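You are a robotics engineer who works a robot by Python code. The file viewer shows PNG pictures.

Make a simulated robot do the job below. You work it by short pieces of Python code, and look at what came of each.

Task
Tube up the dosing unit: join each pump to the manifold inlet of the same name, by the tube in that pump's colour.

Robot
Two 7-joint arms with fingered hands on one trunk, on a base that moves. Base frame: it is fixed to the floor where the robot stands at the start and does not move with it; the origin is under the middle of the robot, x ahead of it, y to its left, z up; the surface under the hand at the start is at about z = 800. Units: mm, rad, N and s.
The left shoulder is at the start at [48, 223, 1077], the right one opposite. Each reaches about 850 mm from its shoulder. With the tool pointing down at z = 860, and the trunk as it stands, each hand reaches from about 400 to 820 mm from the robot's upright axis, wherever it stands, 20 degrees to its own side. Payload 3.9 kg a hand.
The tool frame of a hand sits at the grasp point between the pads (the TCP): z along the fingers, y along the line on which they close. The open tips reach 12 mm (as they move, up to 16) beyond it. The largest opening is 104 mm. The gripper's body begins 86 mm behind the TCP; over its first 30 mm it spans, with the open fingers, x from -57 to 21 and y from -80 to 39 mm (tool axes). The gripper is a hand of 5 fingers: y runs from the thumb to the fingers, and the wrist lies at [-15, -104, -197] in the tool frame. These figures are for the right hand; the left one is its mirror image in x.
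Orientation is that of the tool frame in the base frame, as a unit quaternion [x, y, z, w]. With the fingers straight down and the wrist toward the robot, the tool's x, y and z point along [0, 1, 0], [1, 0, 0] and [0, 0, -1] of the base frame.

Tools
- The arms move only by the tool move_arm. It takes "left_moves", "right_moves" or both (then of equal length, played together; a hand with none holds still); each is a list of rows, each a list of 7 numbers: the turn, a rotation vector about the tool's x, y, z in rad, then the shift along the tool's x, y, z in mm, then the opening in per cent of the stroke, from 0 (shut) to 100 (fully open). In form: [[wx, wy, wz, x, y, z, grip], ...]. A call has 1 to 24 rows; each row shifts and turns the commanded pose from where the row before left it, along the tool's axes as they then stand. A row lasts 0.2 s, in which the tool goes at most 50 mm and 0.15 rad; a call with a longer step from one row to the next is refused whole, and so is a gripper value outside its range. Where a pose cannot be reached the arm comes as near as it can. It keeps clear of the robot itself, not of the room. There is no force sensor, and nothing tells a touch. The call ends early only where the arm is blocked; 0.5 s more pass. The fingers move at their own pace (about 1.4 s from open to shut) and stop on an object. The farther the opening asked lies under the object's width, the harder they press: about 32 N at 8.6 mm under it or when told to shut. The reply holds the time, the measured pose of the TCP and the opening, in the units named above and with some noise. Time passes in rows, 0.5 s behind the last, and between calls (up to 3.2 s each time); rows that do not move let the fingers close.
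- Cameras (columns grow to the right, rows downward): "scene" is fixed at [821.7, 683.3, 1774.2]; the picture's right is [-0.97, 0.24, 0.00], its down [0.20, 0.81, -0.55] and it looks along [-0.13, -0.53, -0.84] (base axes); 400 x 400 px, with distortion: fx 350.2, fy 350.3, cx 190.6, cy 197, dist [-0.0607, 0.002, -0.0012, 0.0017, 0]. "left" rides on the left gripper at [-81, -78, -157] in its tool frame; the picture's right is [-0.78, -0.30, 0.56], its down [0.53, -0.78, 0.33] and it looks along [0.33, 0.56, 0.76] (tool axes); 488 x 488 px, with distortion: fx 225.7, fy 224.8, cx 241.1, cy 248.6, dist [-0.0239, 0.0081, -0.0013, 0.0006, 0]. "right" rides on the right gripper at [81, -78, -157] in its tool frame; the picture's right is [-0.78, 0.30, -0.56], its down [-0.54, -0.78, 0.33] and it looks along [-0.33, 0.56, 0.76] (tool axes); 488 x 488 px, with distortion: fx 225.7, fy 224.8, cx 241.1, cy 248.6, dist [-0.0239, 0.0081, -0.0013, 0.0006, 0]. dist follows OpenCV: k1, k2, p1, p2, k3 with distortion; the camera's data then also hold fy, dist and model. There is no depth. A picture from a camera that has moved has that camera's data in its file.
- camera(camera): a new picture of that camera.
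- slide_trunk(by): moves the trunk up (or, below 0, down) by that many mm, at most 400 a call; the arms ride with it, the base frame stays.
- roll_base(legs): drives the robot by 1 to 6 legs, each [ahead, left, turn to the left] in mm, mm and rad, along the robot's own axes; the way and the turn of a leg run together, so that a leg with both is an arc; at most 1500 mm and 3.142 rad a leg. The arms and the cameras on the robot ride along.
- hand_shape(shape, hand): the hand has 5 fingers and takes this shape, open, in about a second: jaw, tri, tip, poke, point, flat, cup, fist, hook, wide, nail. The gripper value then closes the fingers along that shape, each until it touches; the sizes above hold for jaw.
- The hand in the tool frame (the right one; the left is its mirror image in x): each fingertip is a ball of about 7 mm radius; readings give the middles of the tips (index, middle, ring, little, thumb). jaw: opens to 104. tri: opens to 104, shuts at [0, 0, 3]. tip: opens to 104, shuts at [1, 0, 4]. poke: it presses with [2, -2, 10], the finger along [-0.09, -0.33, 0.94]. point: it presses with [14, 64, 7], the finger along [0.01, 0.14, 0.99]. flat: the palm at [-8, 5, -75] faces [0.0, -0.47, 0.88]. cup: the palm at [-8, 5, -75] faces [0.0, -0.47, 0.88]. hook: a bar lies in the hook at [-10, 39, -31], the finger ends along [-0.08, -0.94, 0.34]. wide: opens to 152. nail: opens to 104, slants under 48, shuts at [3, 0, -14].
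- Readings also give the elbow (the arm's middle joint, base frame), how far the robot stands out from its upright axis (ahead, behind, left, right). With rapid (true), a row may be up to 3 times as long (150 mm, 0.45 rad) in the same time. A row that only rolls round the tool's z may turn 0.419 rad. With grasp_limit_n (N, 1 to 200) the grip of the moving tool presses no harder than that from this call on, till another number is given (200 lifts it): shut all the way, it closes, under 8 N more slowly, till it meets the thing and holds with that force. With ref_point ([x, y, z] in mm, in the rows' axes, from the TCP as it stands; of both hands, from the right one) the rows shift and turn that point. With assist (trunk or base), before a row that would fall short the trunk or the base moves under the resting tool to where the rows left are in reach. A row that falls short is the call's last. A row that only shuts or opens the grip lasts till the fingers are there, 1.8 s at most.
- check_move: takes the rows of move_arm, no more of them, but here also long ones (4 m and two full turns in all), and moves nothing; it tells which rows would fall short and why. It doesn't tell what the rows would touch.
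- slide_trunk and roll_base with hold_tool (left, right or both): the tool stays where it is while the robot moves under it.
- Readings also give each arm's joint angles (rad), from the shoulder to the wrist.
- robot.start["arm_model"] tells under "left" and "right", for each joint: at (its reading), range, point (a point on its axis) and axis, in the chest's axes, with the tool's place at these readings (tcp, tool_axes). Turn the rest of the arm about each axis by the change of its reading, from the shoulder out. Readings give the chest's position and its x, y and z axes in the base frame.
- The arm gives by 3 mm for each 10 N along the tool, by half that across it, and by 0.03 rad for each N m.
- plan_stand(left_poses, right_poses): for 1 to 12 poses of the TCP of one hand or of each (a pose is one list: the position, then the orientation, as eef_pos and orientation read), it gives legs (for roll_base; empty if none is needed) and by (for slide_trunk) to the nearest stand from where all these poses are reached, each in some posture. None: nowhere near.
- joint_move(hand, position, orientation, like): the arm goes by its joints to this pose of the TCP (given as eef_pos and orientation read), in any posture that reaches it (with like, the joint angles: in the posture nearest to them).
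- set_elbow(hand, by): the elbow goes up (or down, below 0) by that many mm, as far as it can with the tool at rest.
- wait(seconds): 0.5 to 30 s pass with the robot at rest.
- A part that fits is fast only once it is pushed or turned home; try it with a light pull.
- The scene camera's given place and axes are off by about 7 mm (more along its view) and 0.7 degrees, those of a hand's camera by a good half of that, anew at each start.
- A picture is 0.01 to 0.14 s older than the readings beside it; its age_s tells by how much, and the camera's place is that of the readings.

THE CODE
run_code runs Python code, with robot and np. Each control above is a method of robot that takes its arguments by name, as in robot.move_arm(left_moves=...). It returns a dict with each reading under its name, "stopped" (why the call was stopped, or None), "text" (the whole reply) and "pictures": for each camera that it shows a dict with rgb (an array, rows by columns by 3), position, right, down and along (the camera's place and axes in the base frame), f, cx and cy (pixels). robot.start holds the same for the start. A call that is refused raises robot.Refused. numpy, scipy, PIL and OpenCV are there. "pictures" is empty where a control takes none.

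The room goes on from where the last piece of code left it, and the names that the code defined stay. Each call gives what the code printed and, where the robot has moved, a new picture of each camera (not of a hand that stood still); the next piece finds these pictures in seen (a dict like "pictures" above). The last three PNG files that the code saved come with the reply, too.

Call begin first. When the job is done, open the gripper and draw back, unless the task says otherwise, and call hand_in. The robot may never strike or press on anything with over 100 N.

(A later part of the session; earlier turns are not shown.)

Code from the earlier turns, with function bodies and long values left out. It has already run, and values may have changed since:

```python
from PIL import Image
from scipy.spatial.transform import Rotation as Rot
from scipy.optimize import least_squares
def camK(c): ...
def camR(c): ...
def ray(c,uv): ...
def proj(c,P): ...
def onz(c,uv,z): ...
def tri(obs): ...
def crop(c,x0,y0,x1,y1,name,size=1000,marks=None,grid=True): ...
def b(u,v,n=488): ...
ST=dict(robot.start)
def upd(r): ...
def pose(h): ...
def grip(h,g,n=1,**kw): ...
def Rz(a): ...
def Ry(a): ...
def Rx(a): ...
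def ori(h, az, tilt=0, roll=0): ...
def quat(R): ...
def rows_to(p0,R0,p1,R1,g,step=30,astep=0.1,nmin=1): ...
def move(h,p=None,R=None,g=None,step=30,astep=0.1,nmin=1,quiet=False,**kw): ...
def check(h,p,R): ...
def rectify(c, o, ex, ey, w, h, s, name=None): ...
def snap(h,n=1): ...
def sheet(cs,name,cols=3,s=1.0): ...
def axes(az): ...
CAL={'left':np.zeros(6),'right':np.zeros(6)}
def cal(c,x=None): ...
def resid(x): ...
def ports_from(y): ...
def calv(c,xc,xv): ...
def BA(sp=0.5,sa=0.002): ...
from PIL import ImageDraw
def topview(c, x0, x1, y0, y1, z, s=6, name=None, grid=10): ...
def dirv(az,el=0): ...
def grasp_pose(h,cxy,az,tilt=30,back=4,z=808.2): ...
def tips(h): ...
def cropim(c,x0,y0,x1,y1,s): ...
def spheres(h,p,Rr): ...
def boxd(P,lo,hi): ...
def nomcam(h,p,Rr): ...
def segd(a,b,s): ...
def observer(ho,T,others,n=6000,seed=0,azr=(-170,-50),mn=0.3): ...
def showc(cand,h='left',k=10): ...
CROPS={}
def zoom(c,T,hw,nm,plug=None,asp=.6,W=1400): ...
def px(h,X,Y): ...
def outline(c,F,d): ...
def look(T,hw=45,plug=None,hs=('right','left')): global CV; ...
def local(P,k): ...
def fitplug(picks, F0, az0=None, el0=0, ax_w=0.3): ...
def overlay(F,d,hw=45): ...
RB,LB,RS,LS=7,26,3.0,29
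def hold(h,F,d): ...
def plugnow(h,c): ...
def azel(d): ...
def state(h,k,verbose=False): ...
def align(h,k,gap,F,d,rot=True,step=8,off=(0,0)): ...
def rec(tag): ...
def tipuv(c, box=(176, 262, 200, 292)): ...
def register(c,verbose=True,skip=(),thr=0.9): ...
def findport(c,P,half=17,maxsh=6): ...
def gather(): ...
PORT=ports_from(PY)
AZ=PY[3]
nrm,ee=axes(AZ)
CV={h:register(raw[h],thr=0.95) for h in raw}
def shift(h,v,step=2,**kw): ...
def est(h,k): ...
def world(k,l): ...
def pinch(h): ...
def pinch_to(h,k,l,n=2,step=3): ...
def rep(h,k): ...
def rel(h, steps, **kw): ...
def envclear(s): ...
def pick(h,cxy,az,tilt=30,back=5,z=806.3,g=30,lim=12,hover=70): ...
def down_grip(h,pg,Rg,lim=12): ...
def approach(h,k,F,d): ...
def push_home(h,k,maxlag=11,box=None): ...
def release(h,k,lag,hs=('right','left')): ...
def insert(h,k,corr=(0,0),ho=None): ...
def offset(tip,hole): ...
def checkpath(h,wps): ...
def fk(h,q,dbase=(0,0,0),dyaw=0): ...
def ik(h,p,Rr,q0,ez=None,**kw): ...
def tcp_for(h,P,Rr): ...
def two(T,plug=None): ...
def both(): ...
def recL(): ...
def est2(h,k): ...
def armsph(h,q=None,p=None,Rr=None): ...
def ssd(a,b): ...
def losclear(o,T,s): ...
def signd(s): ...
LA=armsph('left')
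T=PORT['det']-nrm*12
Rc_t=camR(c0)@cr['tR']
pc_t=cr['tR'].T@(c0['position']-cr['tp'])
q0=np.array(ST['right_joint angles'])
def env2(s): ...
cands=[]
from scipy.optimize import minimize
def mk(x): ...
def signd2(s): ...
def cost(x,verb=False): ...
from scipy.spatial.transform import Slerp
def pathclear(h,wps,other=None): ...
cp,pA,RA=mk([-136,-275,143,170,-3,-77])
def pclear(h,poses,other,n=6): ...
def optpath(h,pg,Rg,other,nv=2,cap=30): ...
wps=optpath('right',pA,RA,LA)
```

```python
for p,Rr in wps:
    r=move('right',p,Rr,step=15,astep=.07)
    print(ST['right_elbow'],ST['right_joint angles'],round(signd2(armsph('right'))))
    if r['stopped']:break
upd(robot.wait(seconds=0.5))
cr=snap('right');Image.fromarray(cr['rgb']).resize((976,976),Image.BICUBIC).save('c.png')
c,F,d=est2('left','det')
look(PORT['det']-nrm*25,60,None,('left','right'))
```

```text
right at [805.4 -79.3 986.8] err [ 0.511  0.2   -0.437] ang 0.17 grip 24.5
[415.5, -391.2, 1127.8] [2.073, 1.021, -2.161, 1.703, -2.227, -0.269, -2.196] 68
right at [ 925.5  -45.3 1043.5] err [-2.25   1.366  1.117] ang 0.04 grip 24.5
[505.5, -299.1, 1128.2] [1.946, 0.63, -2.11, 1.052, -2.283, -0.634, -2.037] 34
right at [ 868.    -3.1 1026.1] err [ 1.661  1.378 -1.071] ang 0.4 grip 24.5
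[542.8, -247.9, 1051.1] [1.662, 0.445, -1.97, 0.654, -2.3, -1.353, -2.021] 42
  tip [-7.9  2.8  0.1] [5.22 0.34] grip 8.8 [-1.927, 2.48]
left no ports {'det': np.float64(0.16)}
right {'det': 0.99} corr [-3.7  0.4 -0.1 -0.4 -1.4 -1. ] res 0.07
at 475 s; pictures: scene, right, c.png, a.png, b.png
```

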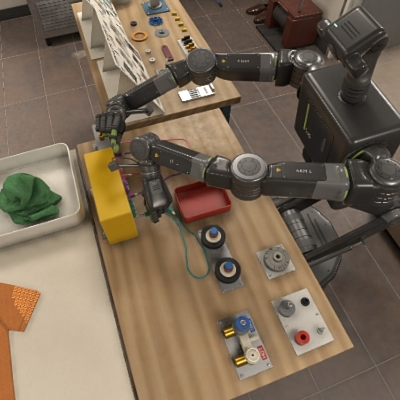

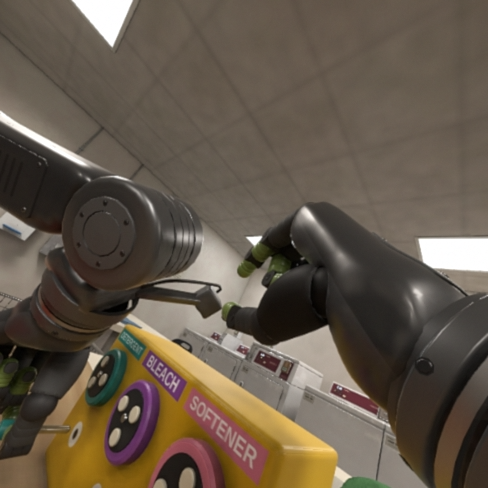

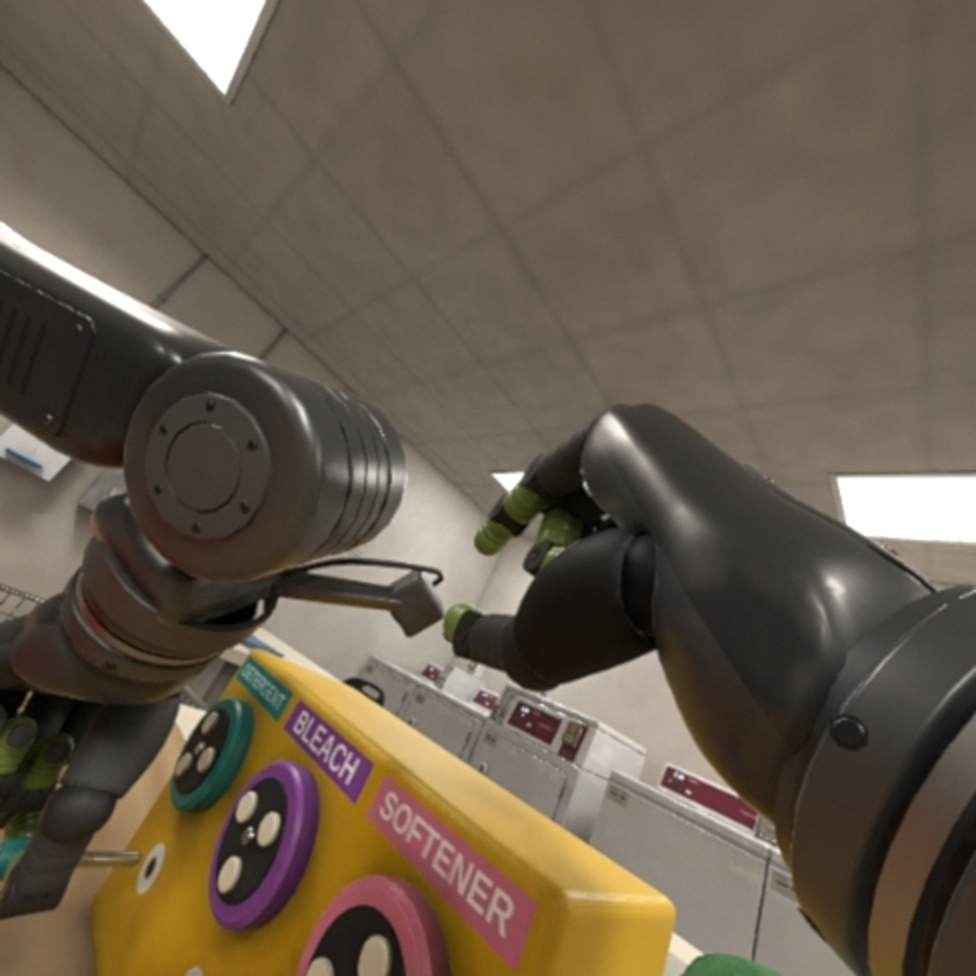

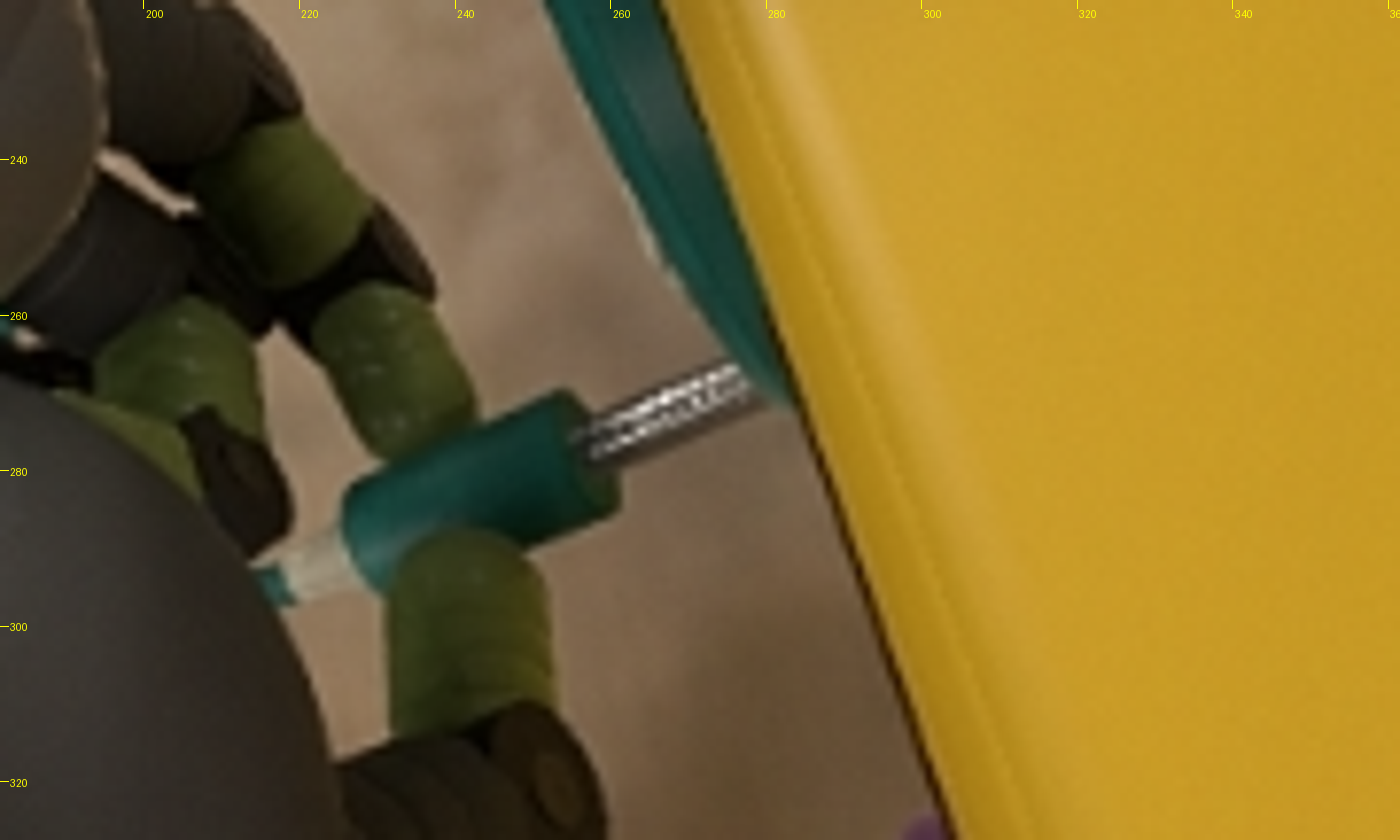

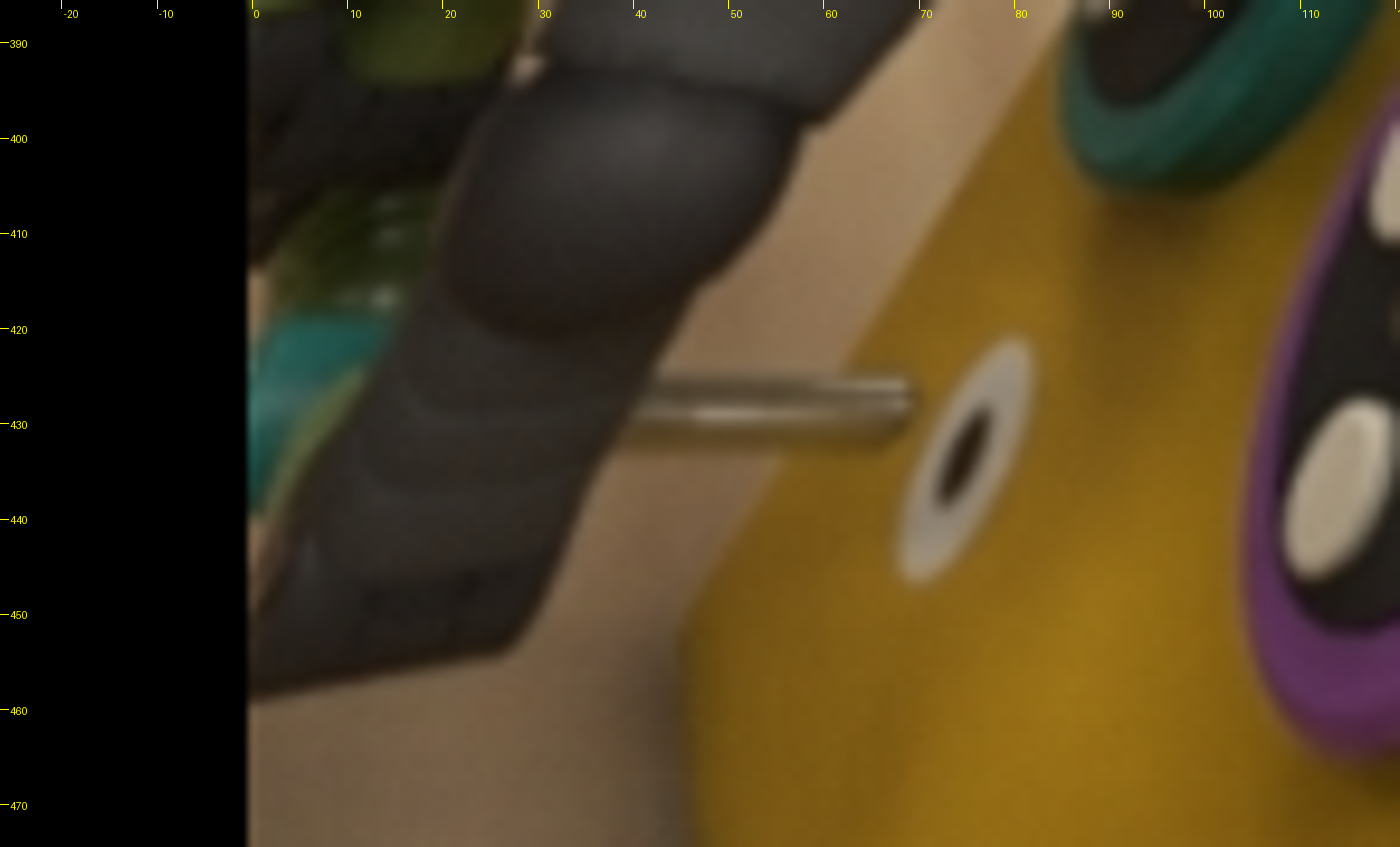

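```python
def drawon(nm,h,pls,col):
    box,s=CROPS[h];im=Image.open(nm);dd=ImageDraw.Draw(im)
    for pl in pls:
        q=(np.array(pl)-np.array(box[:2])+.5)*s;dd.line([tuple(x) for x in q],fill=col,width=1)
    im.save(nm)
cR=CV['right'];cL=CV['left']
zoom(cR,PORT['det']-nrm*15,35,'b.png',(PORT['det']-nrm*(LS+8),nrm))
drawon('b.png','right',[proj(cR,[PORT['det']-nrm*60,PORT['det']])],(255,0,0))
box=(200,250,330,420);s=crop(cL,*box,'a.png',1300);CROPS['left']=(box,s)
F,d=plugnow('left',cL)
drawon('a.png','left',outline(cL,F,d),(0,255,255));drawon('a.png','left',outline(cL,PORT['ble'],nrm),(0,255,255))
print(local(F+d*LS,'det'))
for nm,c in(('R',cR),('L',cL)):
    P=PORT['det']-nrm*8;u=proj(c,P);print(nm,'per mm ahead,left,up',[(proj(c,P+v)-u).round(2) for v in(nrm,-ee,np.array([0,0,1.]))])
```

```text
[-7.919  2.792  0.12 ]
R per mm ahead,left,up [array([1.05, 0.08]), array([-0.13, -0.62]), array([ 0.71, -1.14])]
L per mm ahead,left,up [array([ 1.27, -0.51]), array([-0.44, -1.15]), array([-0.34, -0.48])]
at 475 s; pictures: b.png, a.png
```

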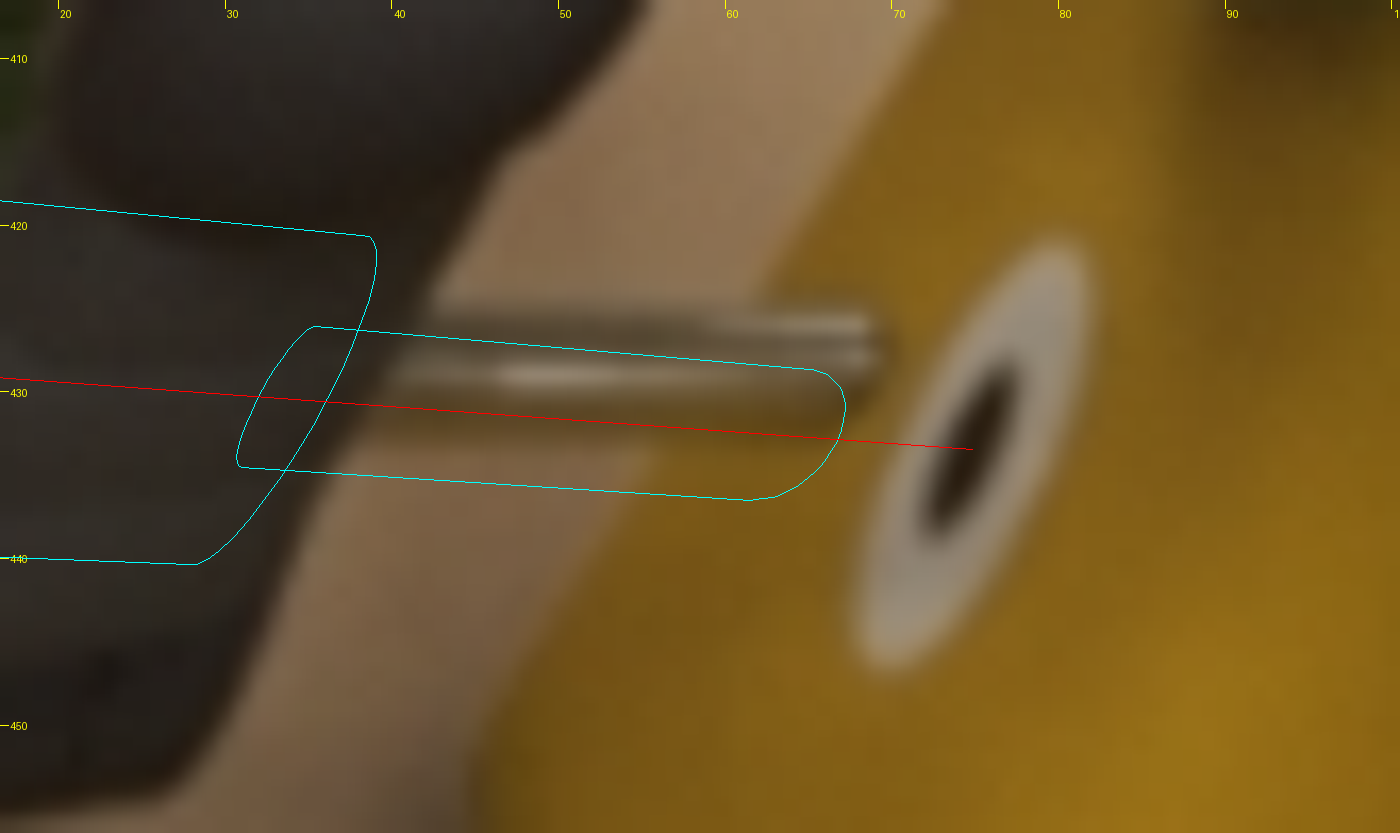

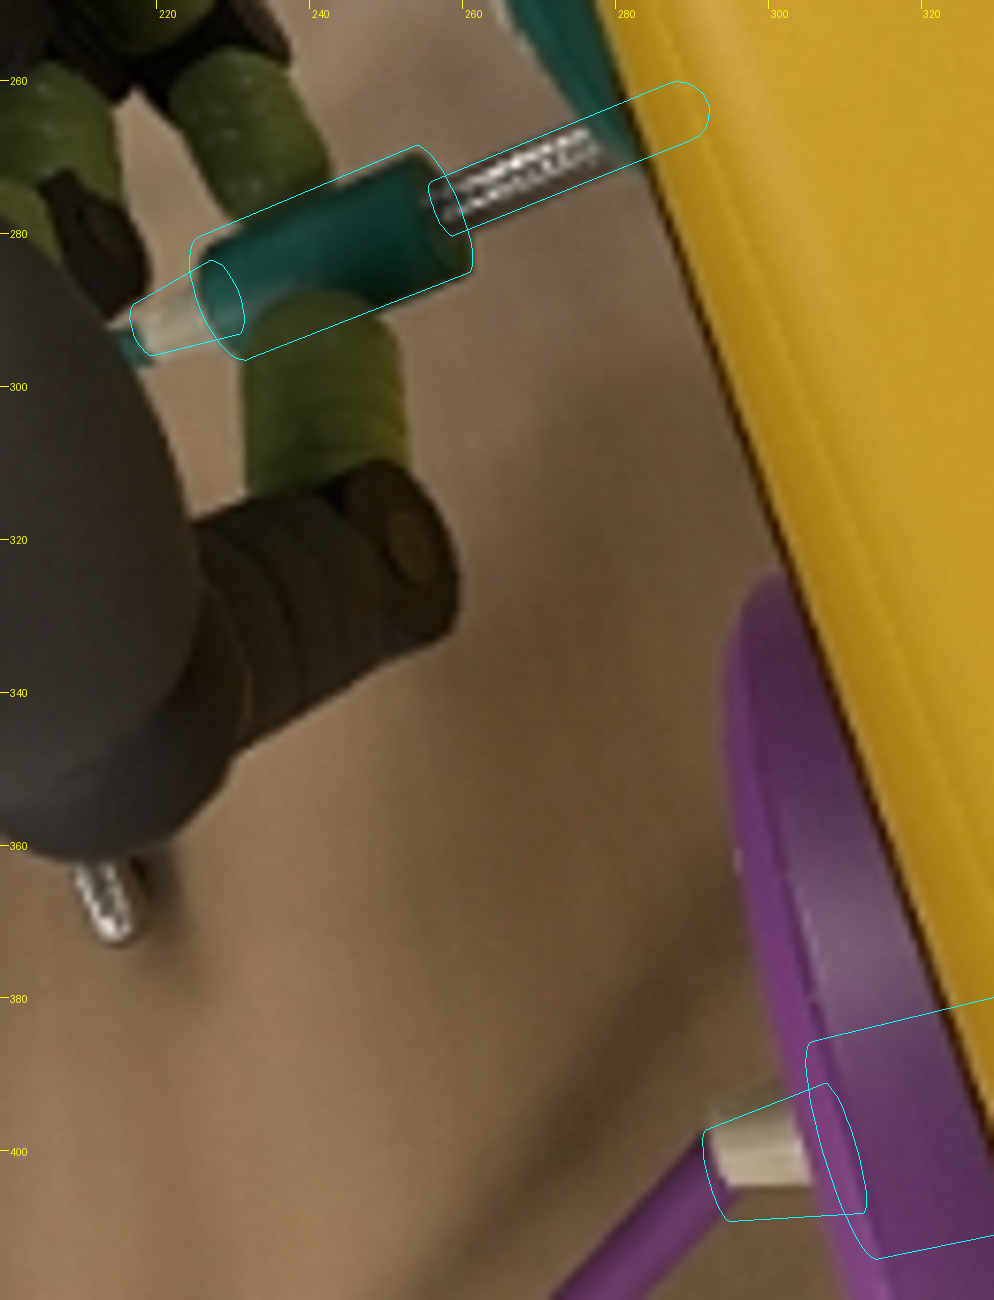

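```python
rel('left',[(0,0.2,-1.2)]*3);upd(robot.wait(seconds=0.5))
def dual(gap=None):
    global cR,cL,CV
    cR=register(snap('right'));cL=cal(snap('left'));CV={'left':cL,'right':cR}
    cR['rgb']=(255*(cR['rgb']/255.)**0.7).astype(np.uint8);cL['rgb']=(255*(cL['rgb']/255.)**0.7).astype(np.uint8)
    u=proj(cR,PORT['det']).astype(int);box=(max(u[0]-75,0),u[1]-22,u[0]+15,u[1]+18);s=crop(cR,*box,'b.png',1400);CROPS['right']=(box,s)
    drawon('b.png','right',[proj(cR,[PORT['det']-nrm*65,PORT['det']])],(255,0,0))
    box=(205,255,325,420);s=crop(cL,*box,'a.png',1400);CROPS['left']=(box,s)
    F,d=plugnow('left',cL);print('model tip',local(F+d*LS,'det').round(1));rep('left','det')
dual()
```

```text
right {'det': 0.98} corr [-3.7  0.4 -0.1 -0.3 -1.4 -1. ] res 0.07
model tip [-7.9  2.  -4.4]
  pinch [-52.9   1.5   0.8] tips [array([-52.2,  11.9,  -1. ]), array([-52.9, -12.4,   1.6])] grip 8.6
at 477 s; pictures: scene, left, b.png, a.png
```

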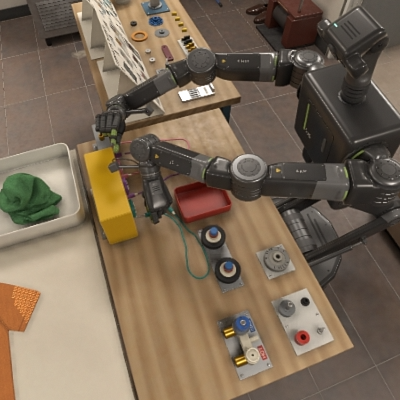

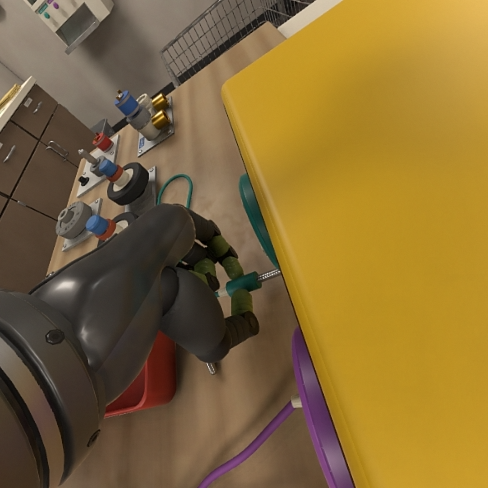

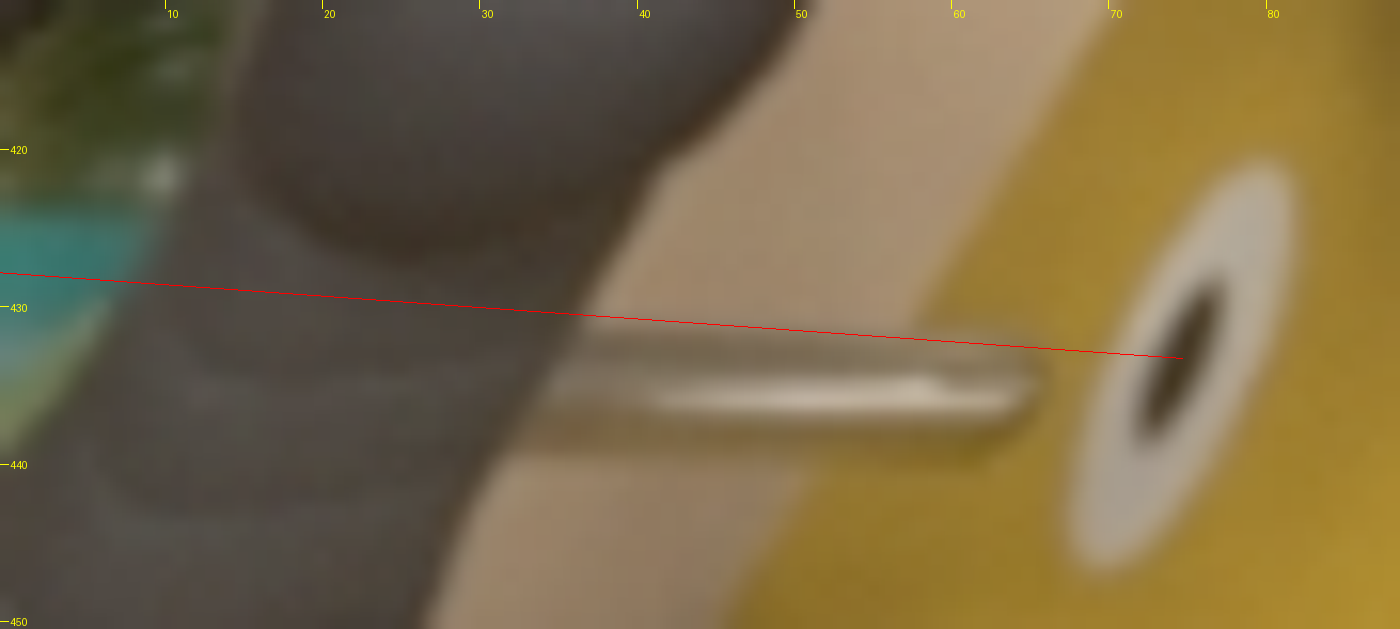

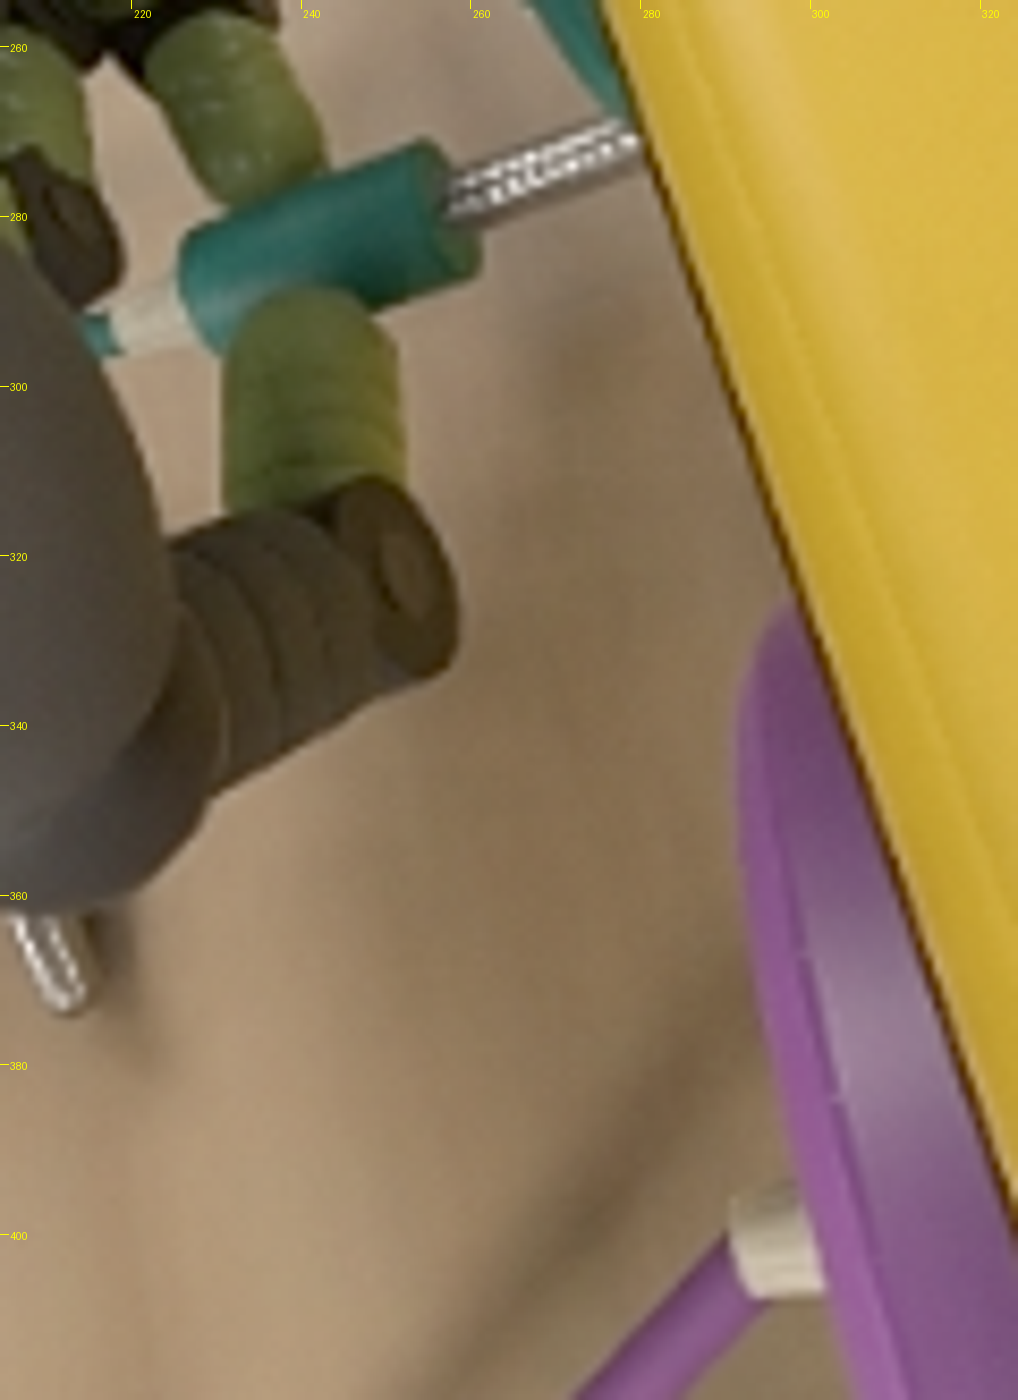

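```python
def rayd(c,uv,P,d):
    o,v=ray(c,uv);n=np.cross(v,d);return (P-o)@n/np.linalg.norm(n)
def jfit(Lp,Lb,Re,Rt,F0):
    def cam(x):
        c=dict(cL);c['position']=cL['position']+x[5:8];Rn=camR(cL)@Rot.from_rotvec(x[8:11]).as_matrix().T;c['right'],c['down'],c['along']=Rn;return c
    def res(x):
        c=cam(x);F=x[:3];d=dirv(x[3],x[4]);r=[]
        for s_,X,Y,w in Lp:
            a=proj(c,F+d*s_);t=proj(c,F+d*(s_+1))-a;t/=np.linalg.norm(t);e=a-px('left',X,Y);r+=[w*e@t/.5,e@np.array([-t[1],t[0]])/.3]
        for s_,X,Y in Lb: r+=list((proj(c,PORT['ble']+nrm*s_)-px('left',X,Y))/.8)
        for rad,X,Y in Re: r.append((abs(rayd(cR,px('right',X,Y),F,d))-rad)/.3)
        for s_,X,Y in Rt: r+=list((proj(cR,F+d*s_)-px('right',X,Y))/[1,.3])
        return np.r_[r,x[5:8]/2,x[8:11]/.004]
    s=least_squares(res,np.r_[F0,AZ,0,np.zeros(6)],x_scale='jac');x=s.x;d=dirv(x[3],x[4])
    cov=np.linalg.inv(s.jac.T@s.jac)
    print('front',local(x[:3],'det').round(2),'tip centre',local(x[:3]+d*26,'det').round(2),'az el',x[3:5].round(1),'cam',x[5:8].round(1),(x[8:]*1e3).round(1),'sd',np.sqrt(np.diag(cov))[:5].round(2));print(s.fun.round(1))
    return x[:3],d
F,d=jfit([(0,453,201,1),(17,628,140,0),(-26,202,298,1),(-36,116,330,1)],[(-36,740,1247)],[(3,600,328),(3,600,455),(3,950,468),(3,950,334),(7,60,210)],[(26,985,400)],world('det',[-37,0,-3]))
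```

```text
front [-37.24  -2.06  -2.86] tip centre [-11.31  -3.32  -1.34] az el [2.4 3.3] cam [-1.2 -0.5 -2.2] [-0.9 -0.8  0.8] sd [0.53 0.83 0.46 0.57 0.6 ]
[-1.2  1.   0.  -0.8  0.8 -0.   0.5  0.  -0.1 -0.  -0.8 -0.6  0.4  0.4 -0.4  0.1  0.4 -0.6 -0.3 -1.1 -0.2 -0.2  0.2]
at 477 s; pictures: none, as the robot has not moved
```

```python
rel('left',[(1,1,0.45)]*3+[(1,0,0)]);upd(robot.wait(seconds=0.5));dual()
```

```text
right {'det': 0.98} corr [-3.8  0.4 -0.1 -0.3 -1.5 -1. ] res 0.07
model tip [-5.2  7.7 -2.1]
  pinch [-50.7   6.5   1.5] tips [array([-50. ,  16.9,  -0.3]), array([-49.5,  -7.2,   1.4])] grip 8.6
at 479 s; pictures: scene, left, b.png, a.png
```

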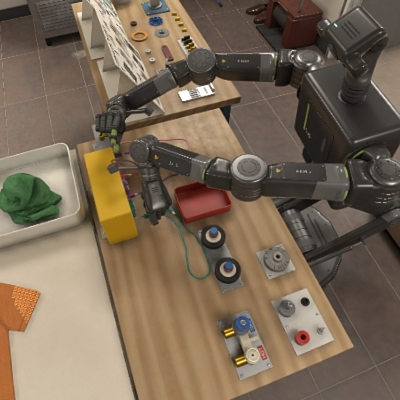

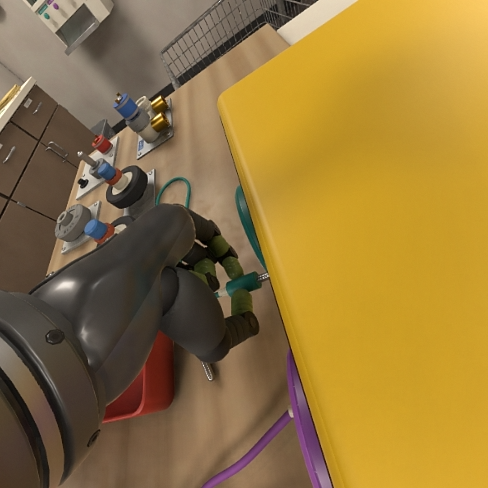

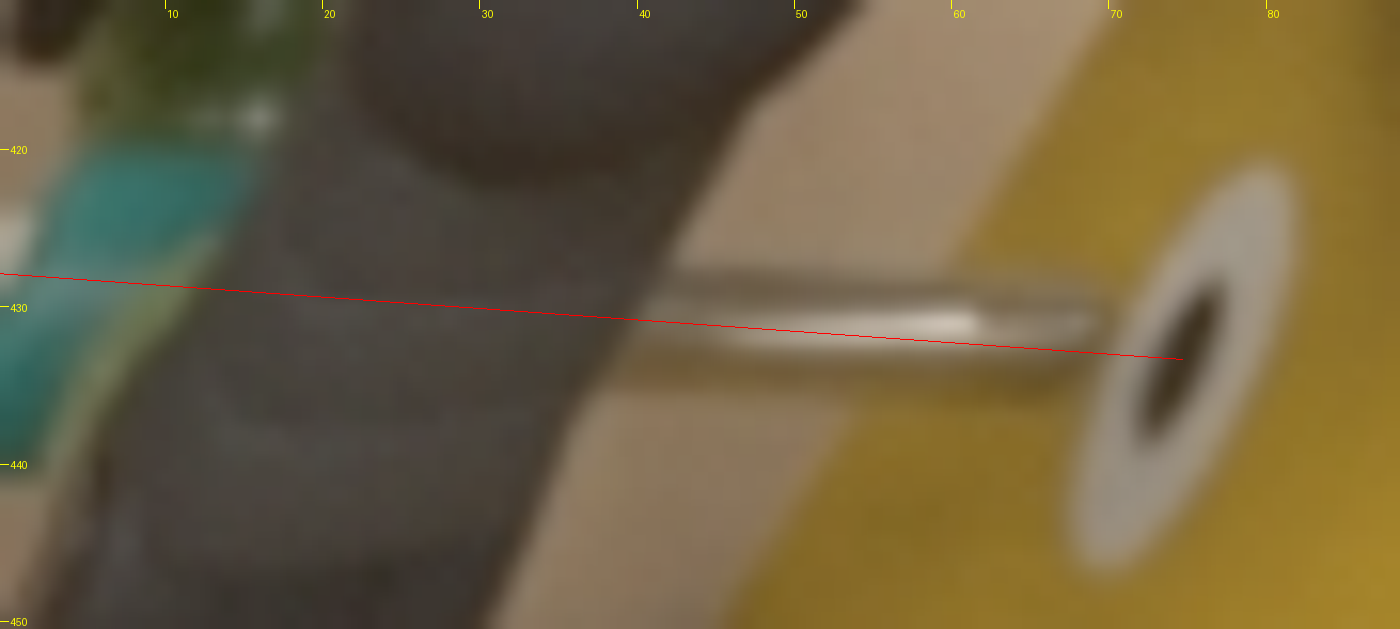

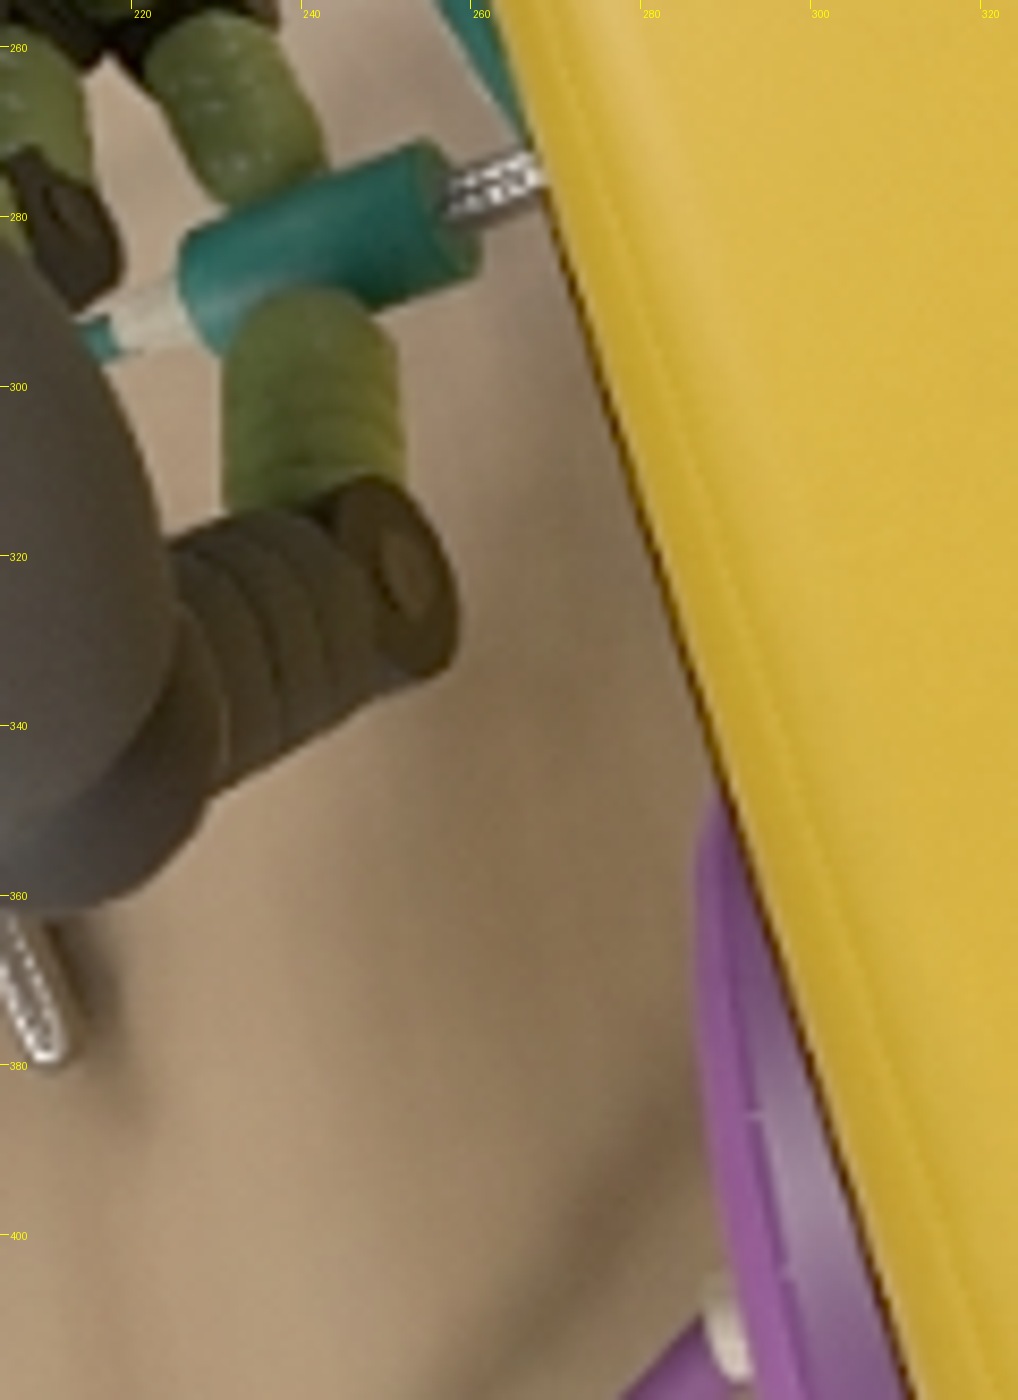

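```python
F,d=jfit([(0,453,201,1),(7,540,172,0),(-26,202,298,1),(-36,116,331,1)],[(-36,717,1330)],[(3,700,266),(3,650,392),(3,1030,404),(3,1050,276),(7,150,146),(7,10,480)],[(26,1058,338)],world('det',[-35,0,-1]))
```

```text
front [-33.79   2.08  -1.57] tip centre [-7.86  0.96 -0.03] az el [2.7 3.4] cam [-0.6 -1.8 -3.5] [-2.1 -1.5  0.3] sd [0.54 0.85 0.46 0.6  0.53]
[-1.1  0.8  0.  -0.8  0.8  0.2  0.5  0.1 -0.3 -0.  -0.7  0.   0.3  0.4 -0.1  0.3 -0.3  0.5 -0.3 -0.9 -1.7 -0.5 -0.4  0.1]
at 479 s; pictures: none, as the robot has not moved
```

```python
rel('left',[(1,-0.3,0)]*2+[(1.5,0,0.05)]*6);dual()
```

```text
right no ports {'det': np.float64(0.88)}
model tip [ 5.9  5.3 -2.2]
  pinch [-40.6   5.6   0.5] tips [array([-39.7,  15.5,  -0.8]), array([-39.4,  -8. ,   0.5])] grip 8.6
at 482 s; pictures: scene, left, b.png, a.png
```

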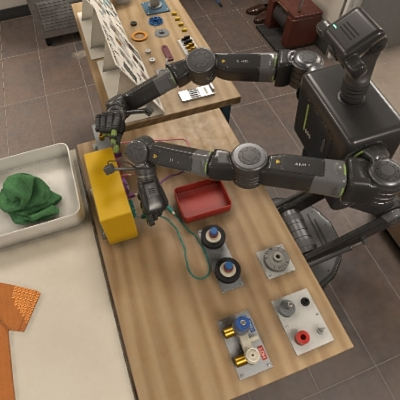

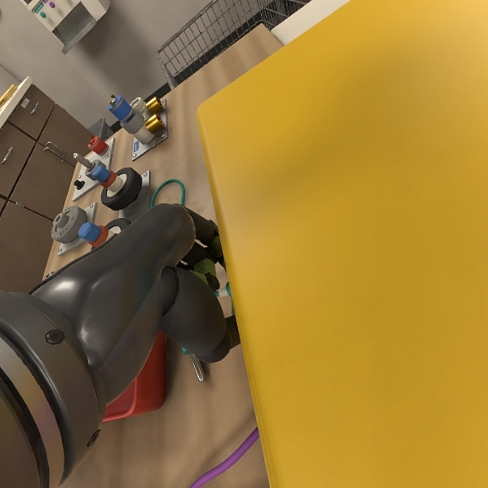

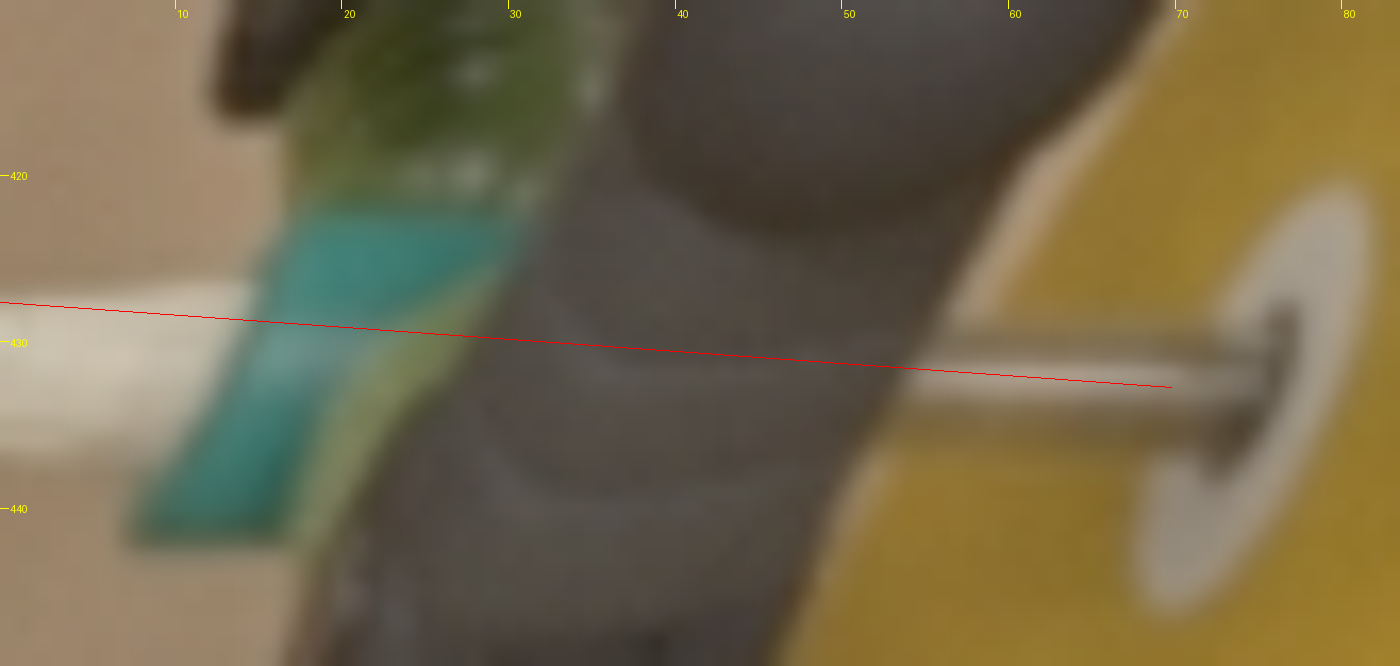

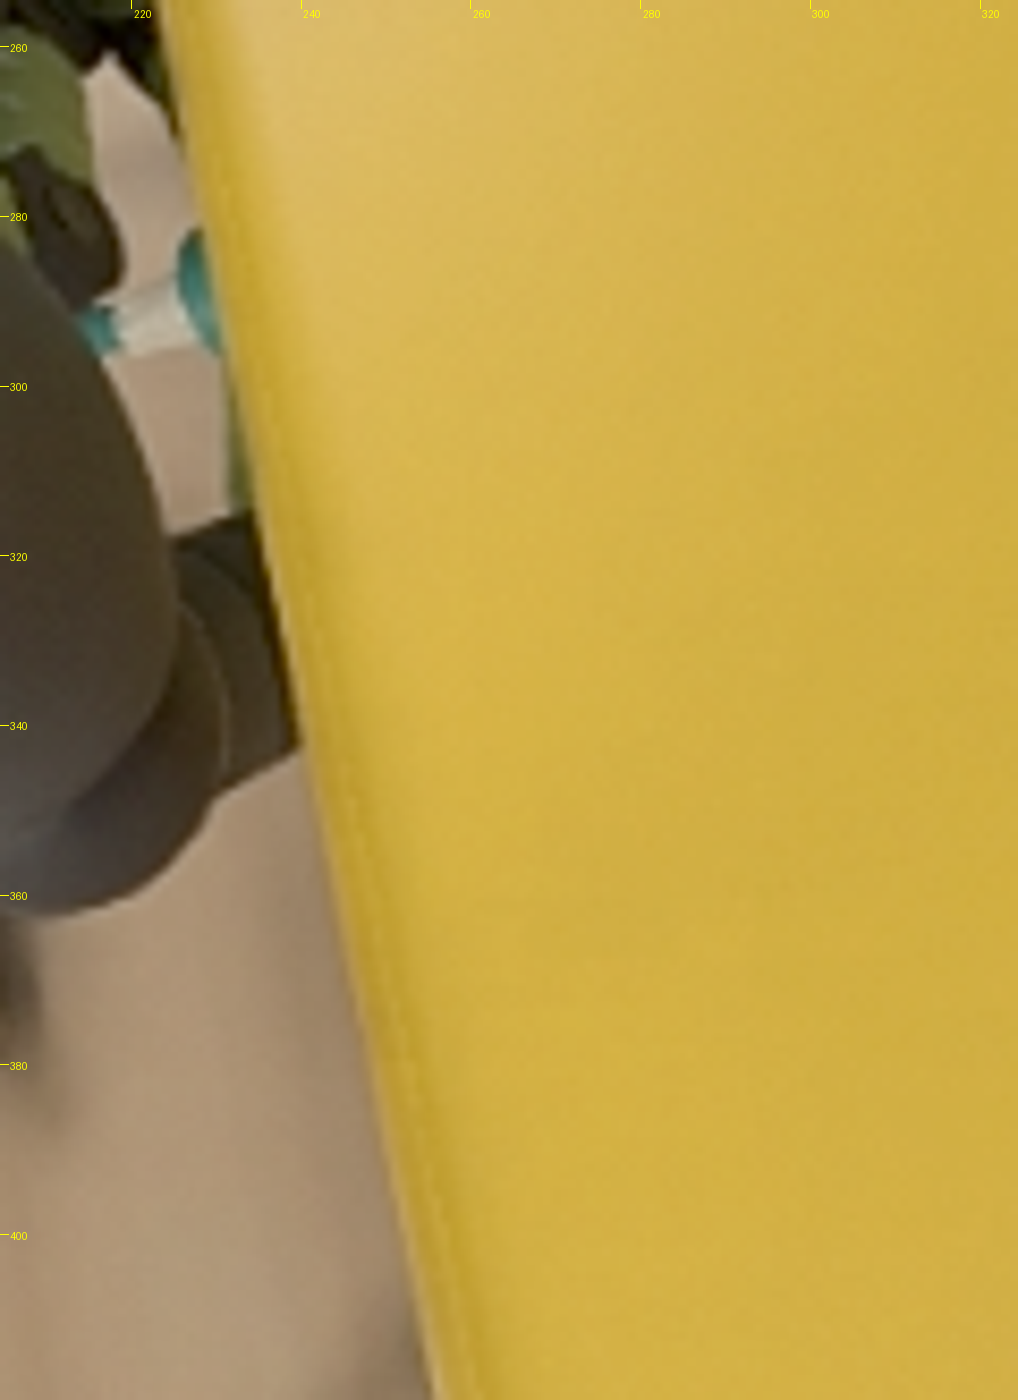

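```python
XR=cR['corr'] if 'corr' in cR else np.array([-3.75,.4,-.1,-.0003,-.0014,-.001])
def rview(nm='b.png'):
    c=calv(snap('right'),CAL['right'],XR);c['rgb']=(255*(c['rgb']/255.)**0.7).astype(np.uint8)
    box=(0,310,150,475);s=crop(c,*box,nm,1200);CROPS['right']=(box,s)
    drawon(nm,'right',[proj(c,[PORT['det']-nrm*65,PORT['det']])],(255,0,0));drawon(nm,'right',outline(c,PORT['det'],nrm),(0,255,255));return c
rview('a.png')
rel('left',[(1.4,-0.25,0.35)]*6);rep('left','det');c=rview()
```

```text
pinch [-41.1   5.3   0.7] tips [array([-40.2,  15.3,  -0.6]), array([-39.9,  -8.3,   0.7])] grip 8.6
at 482 s; pictures: scene, a.png, b.png
```

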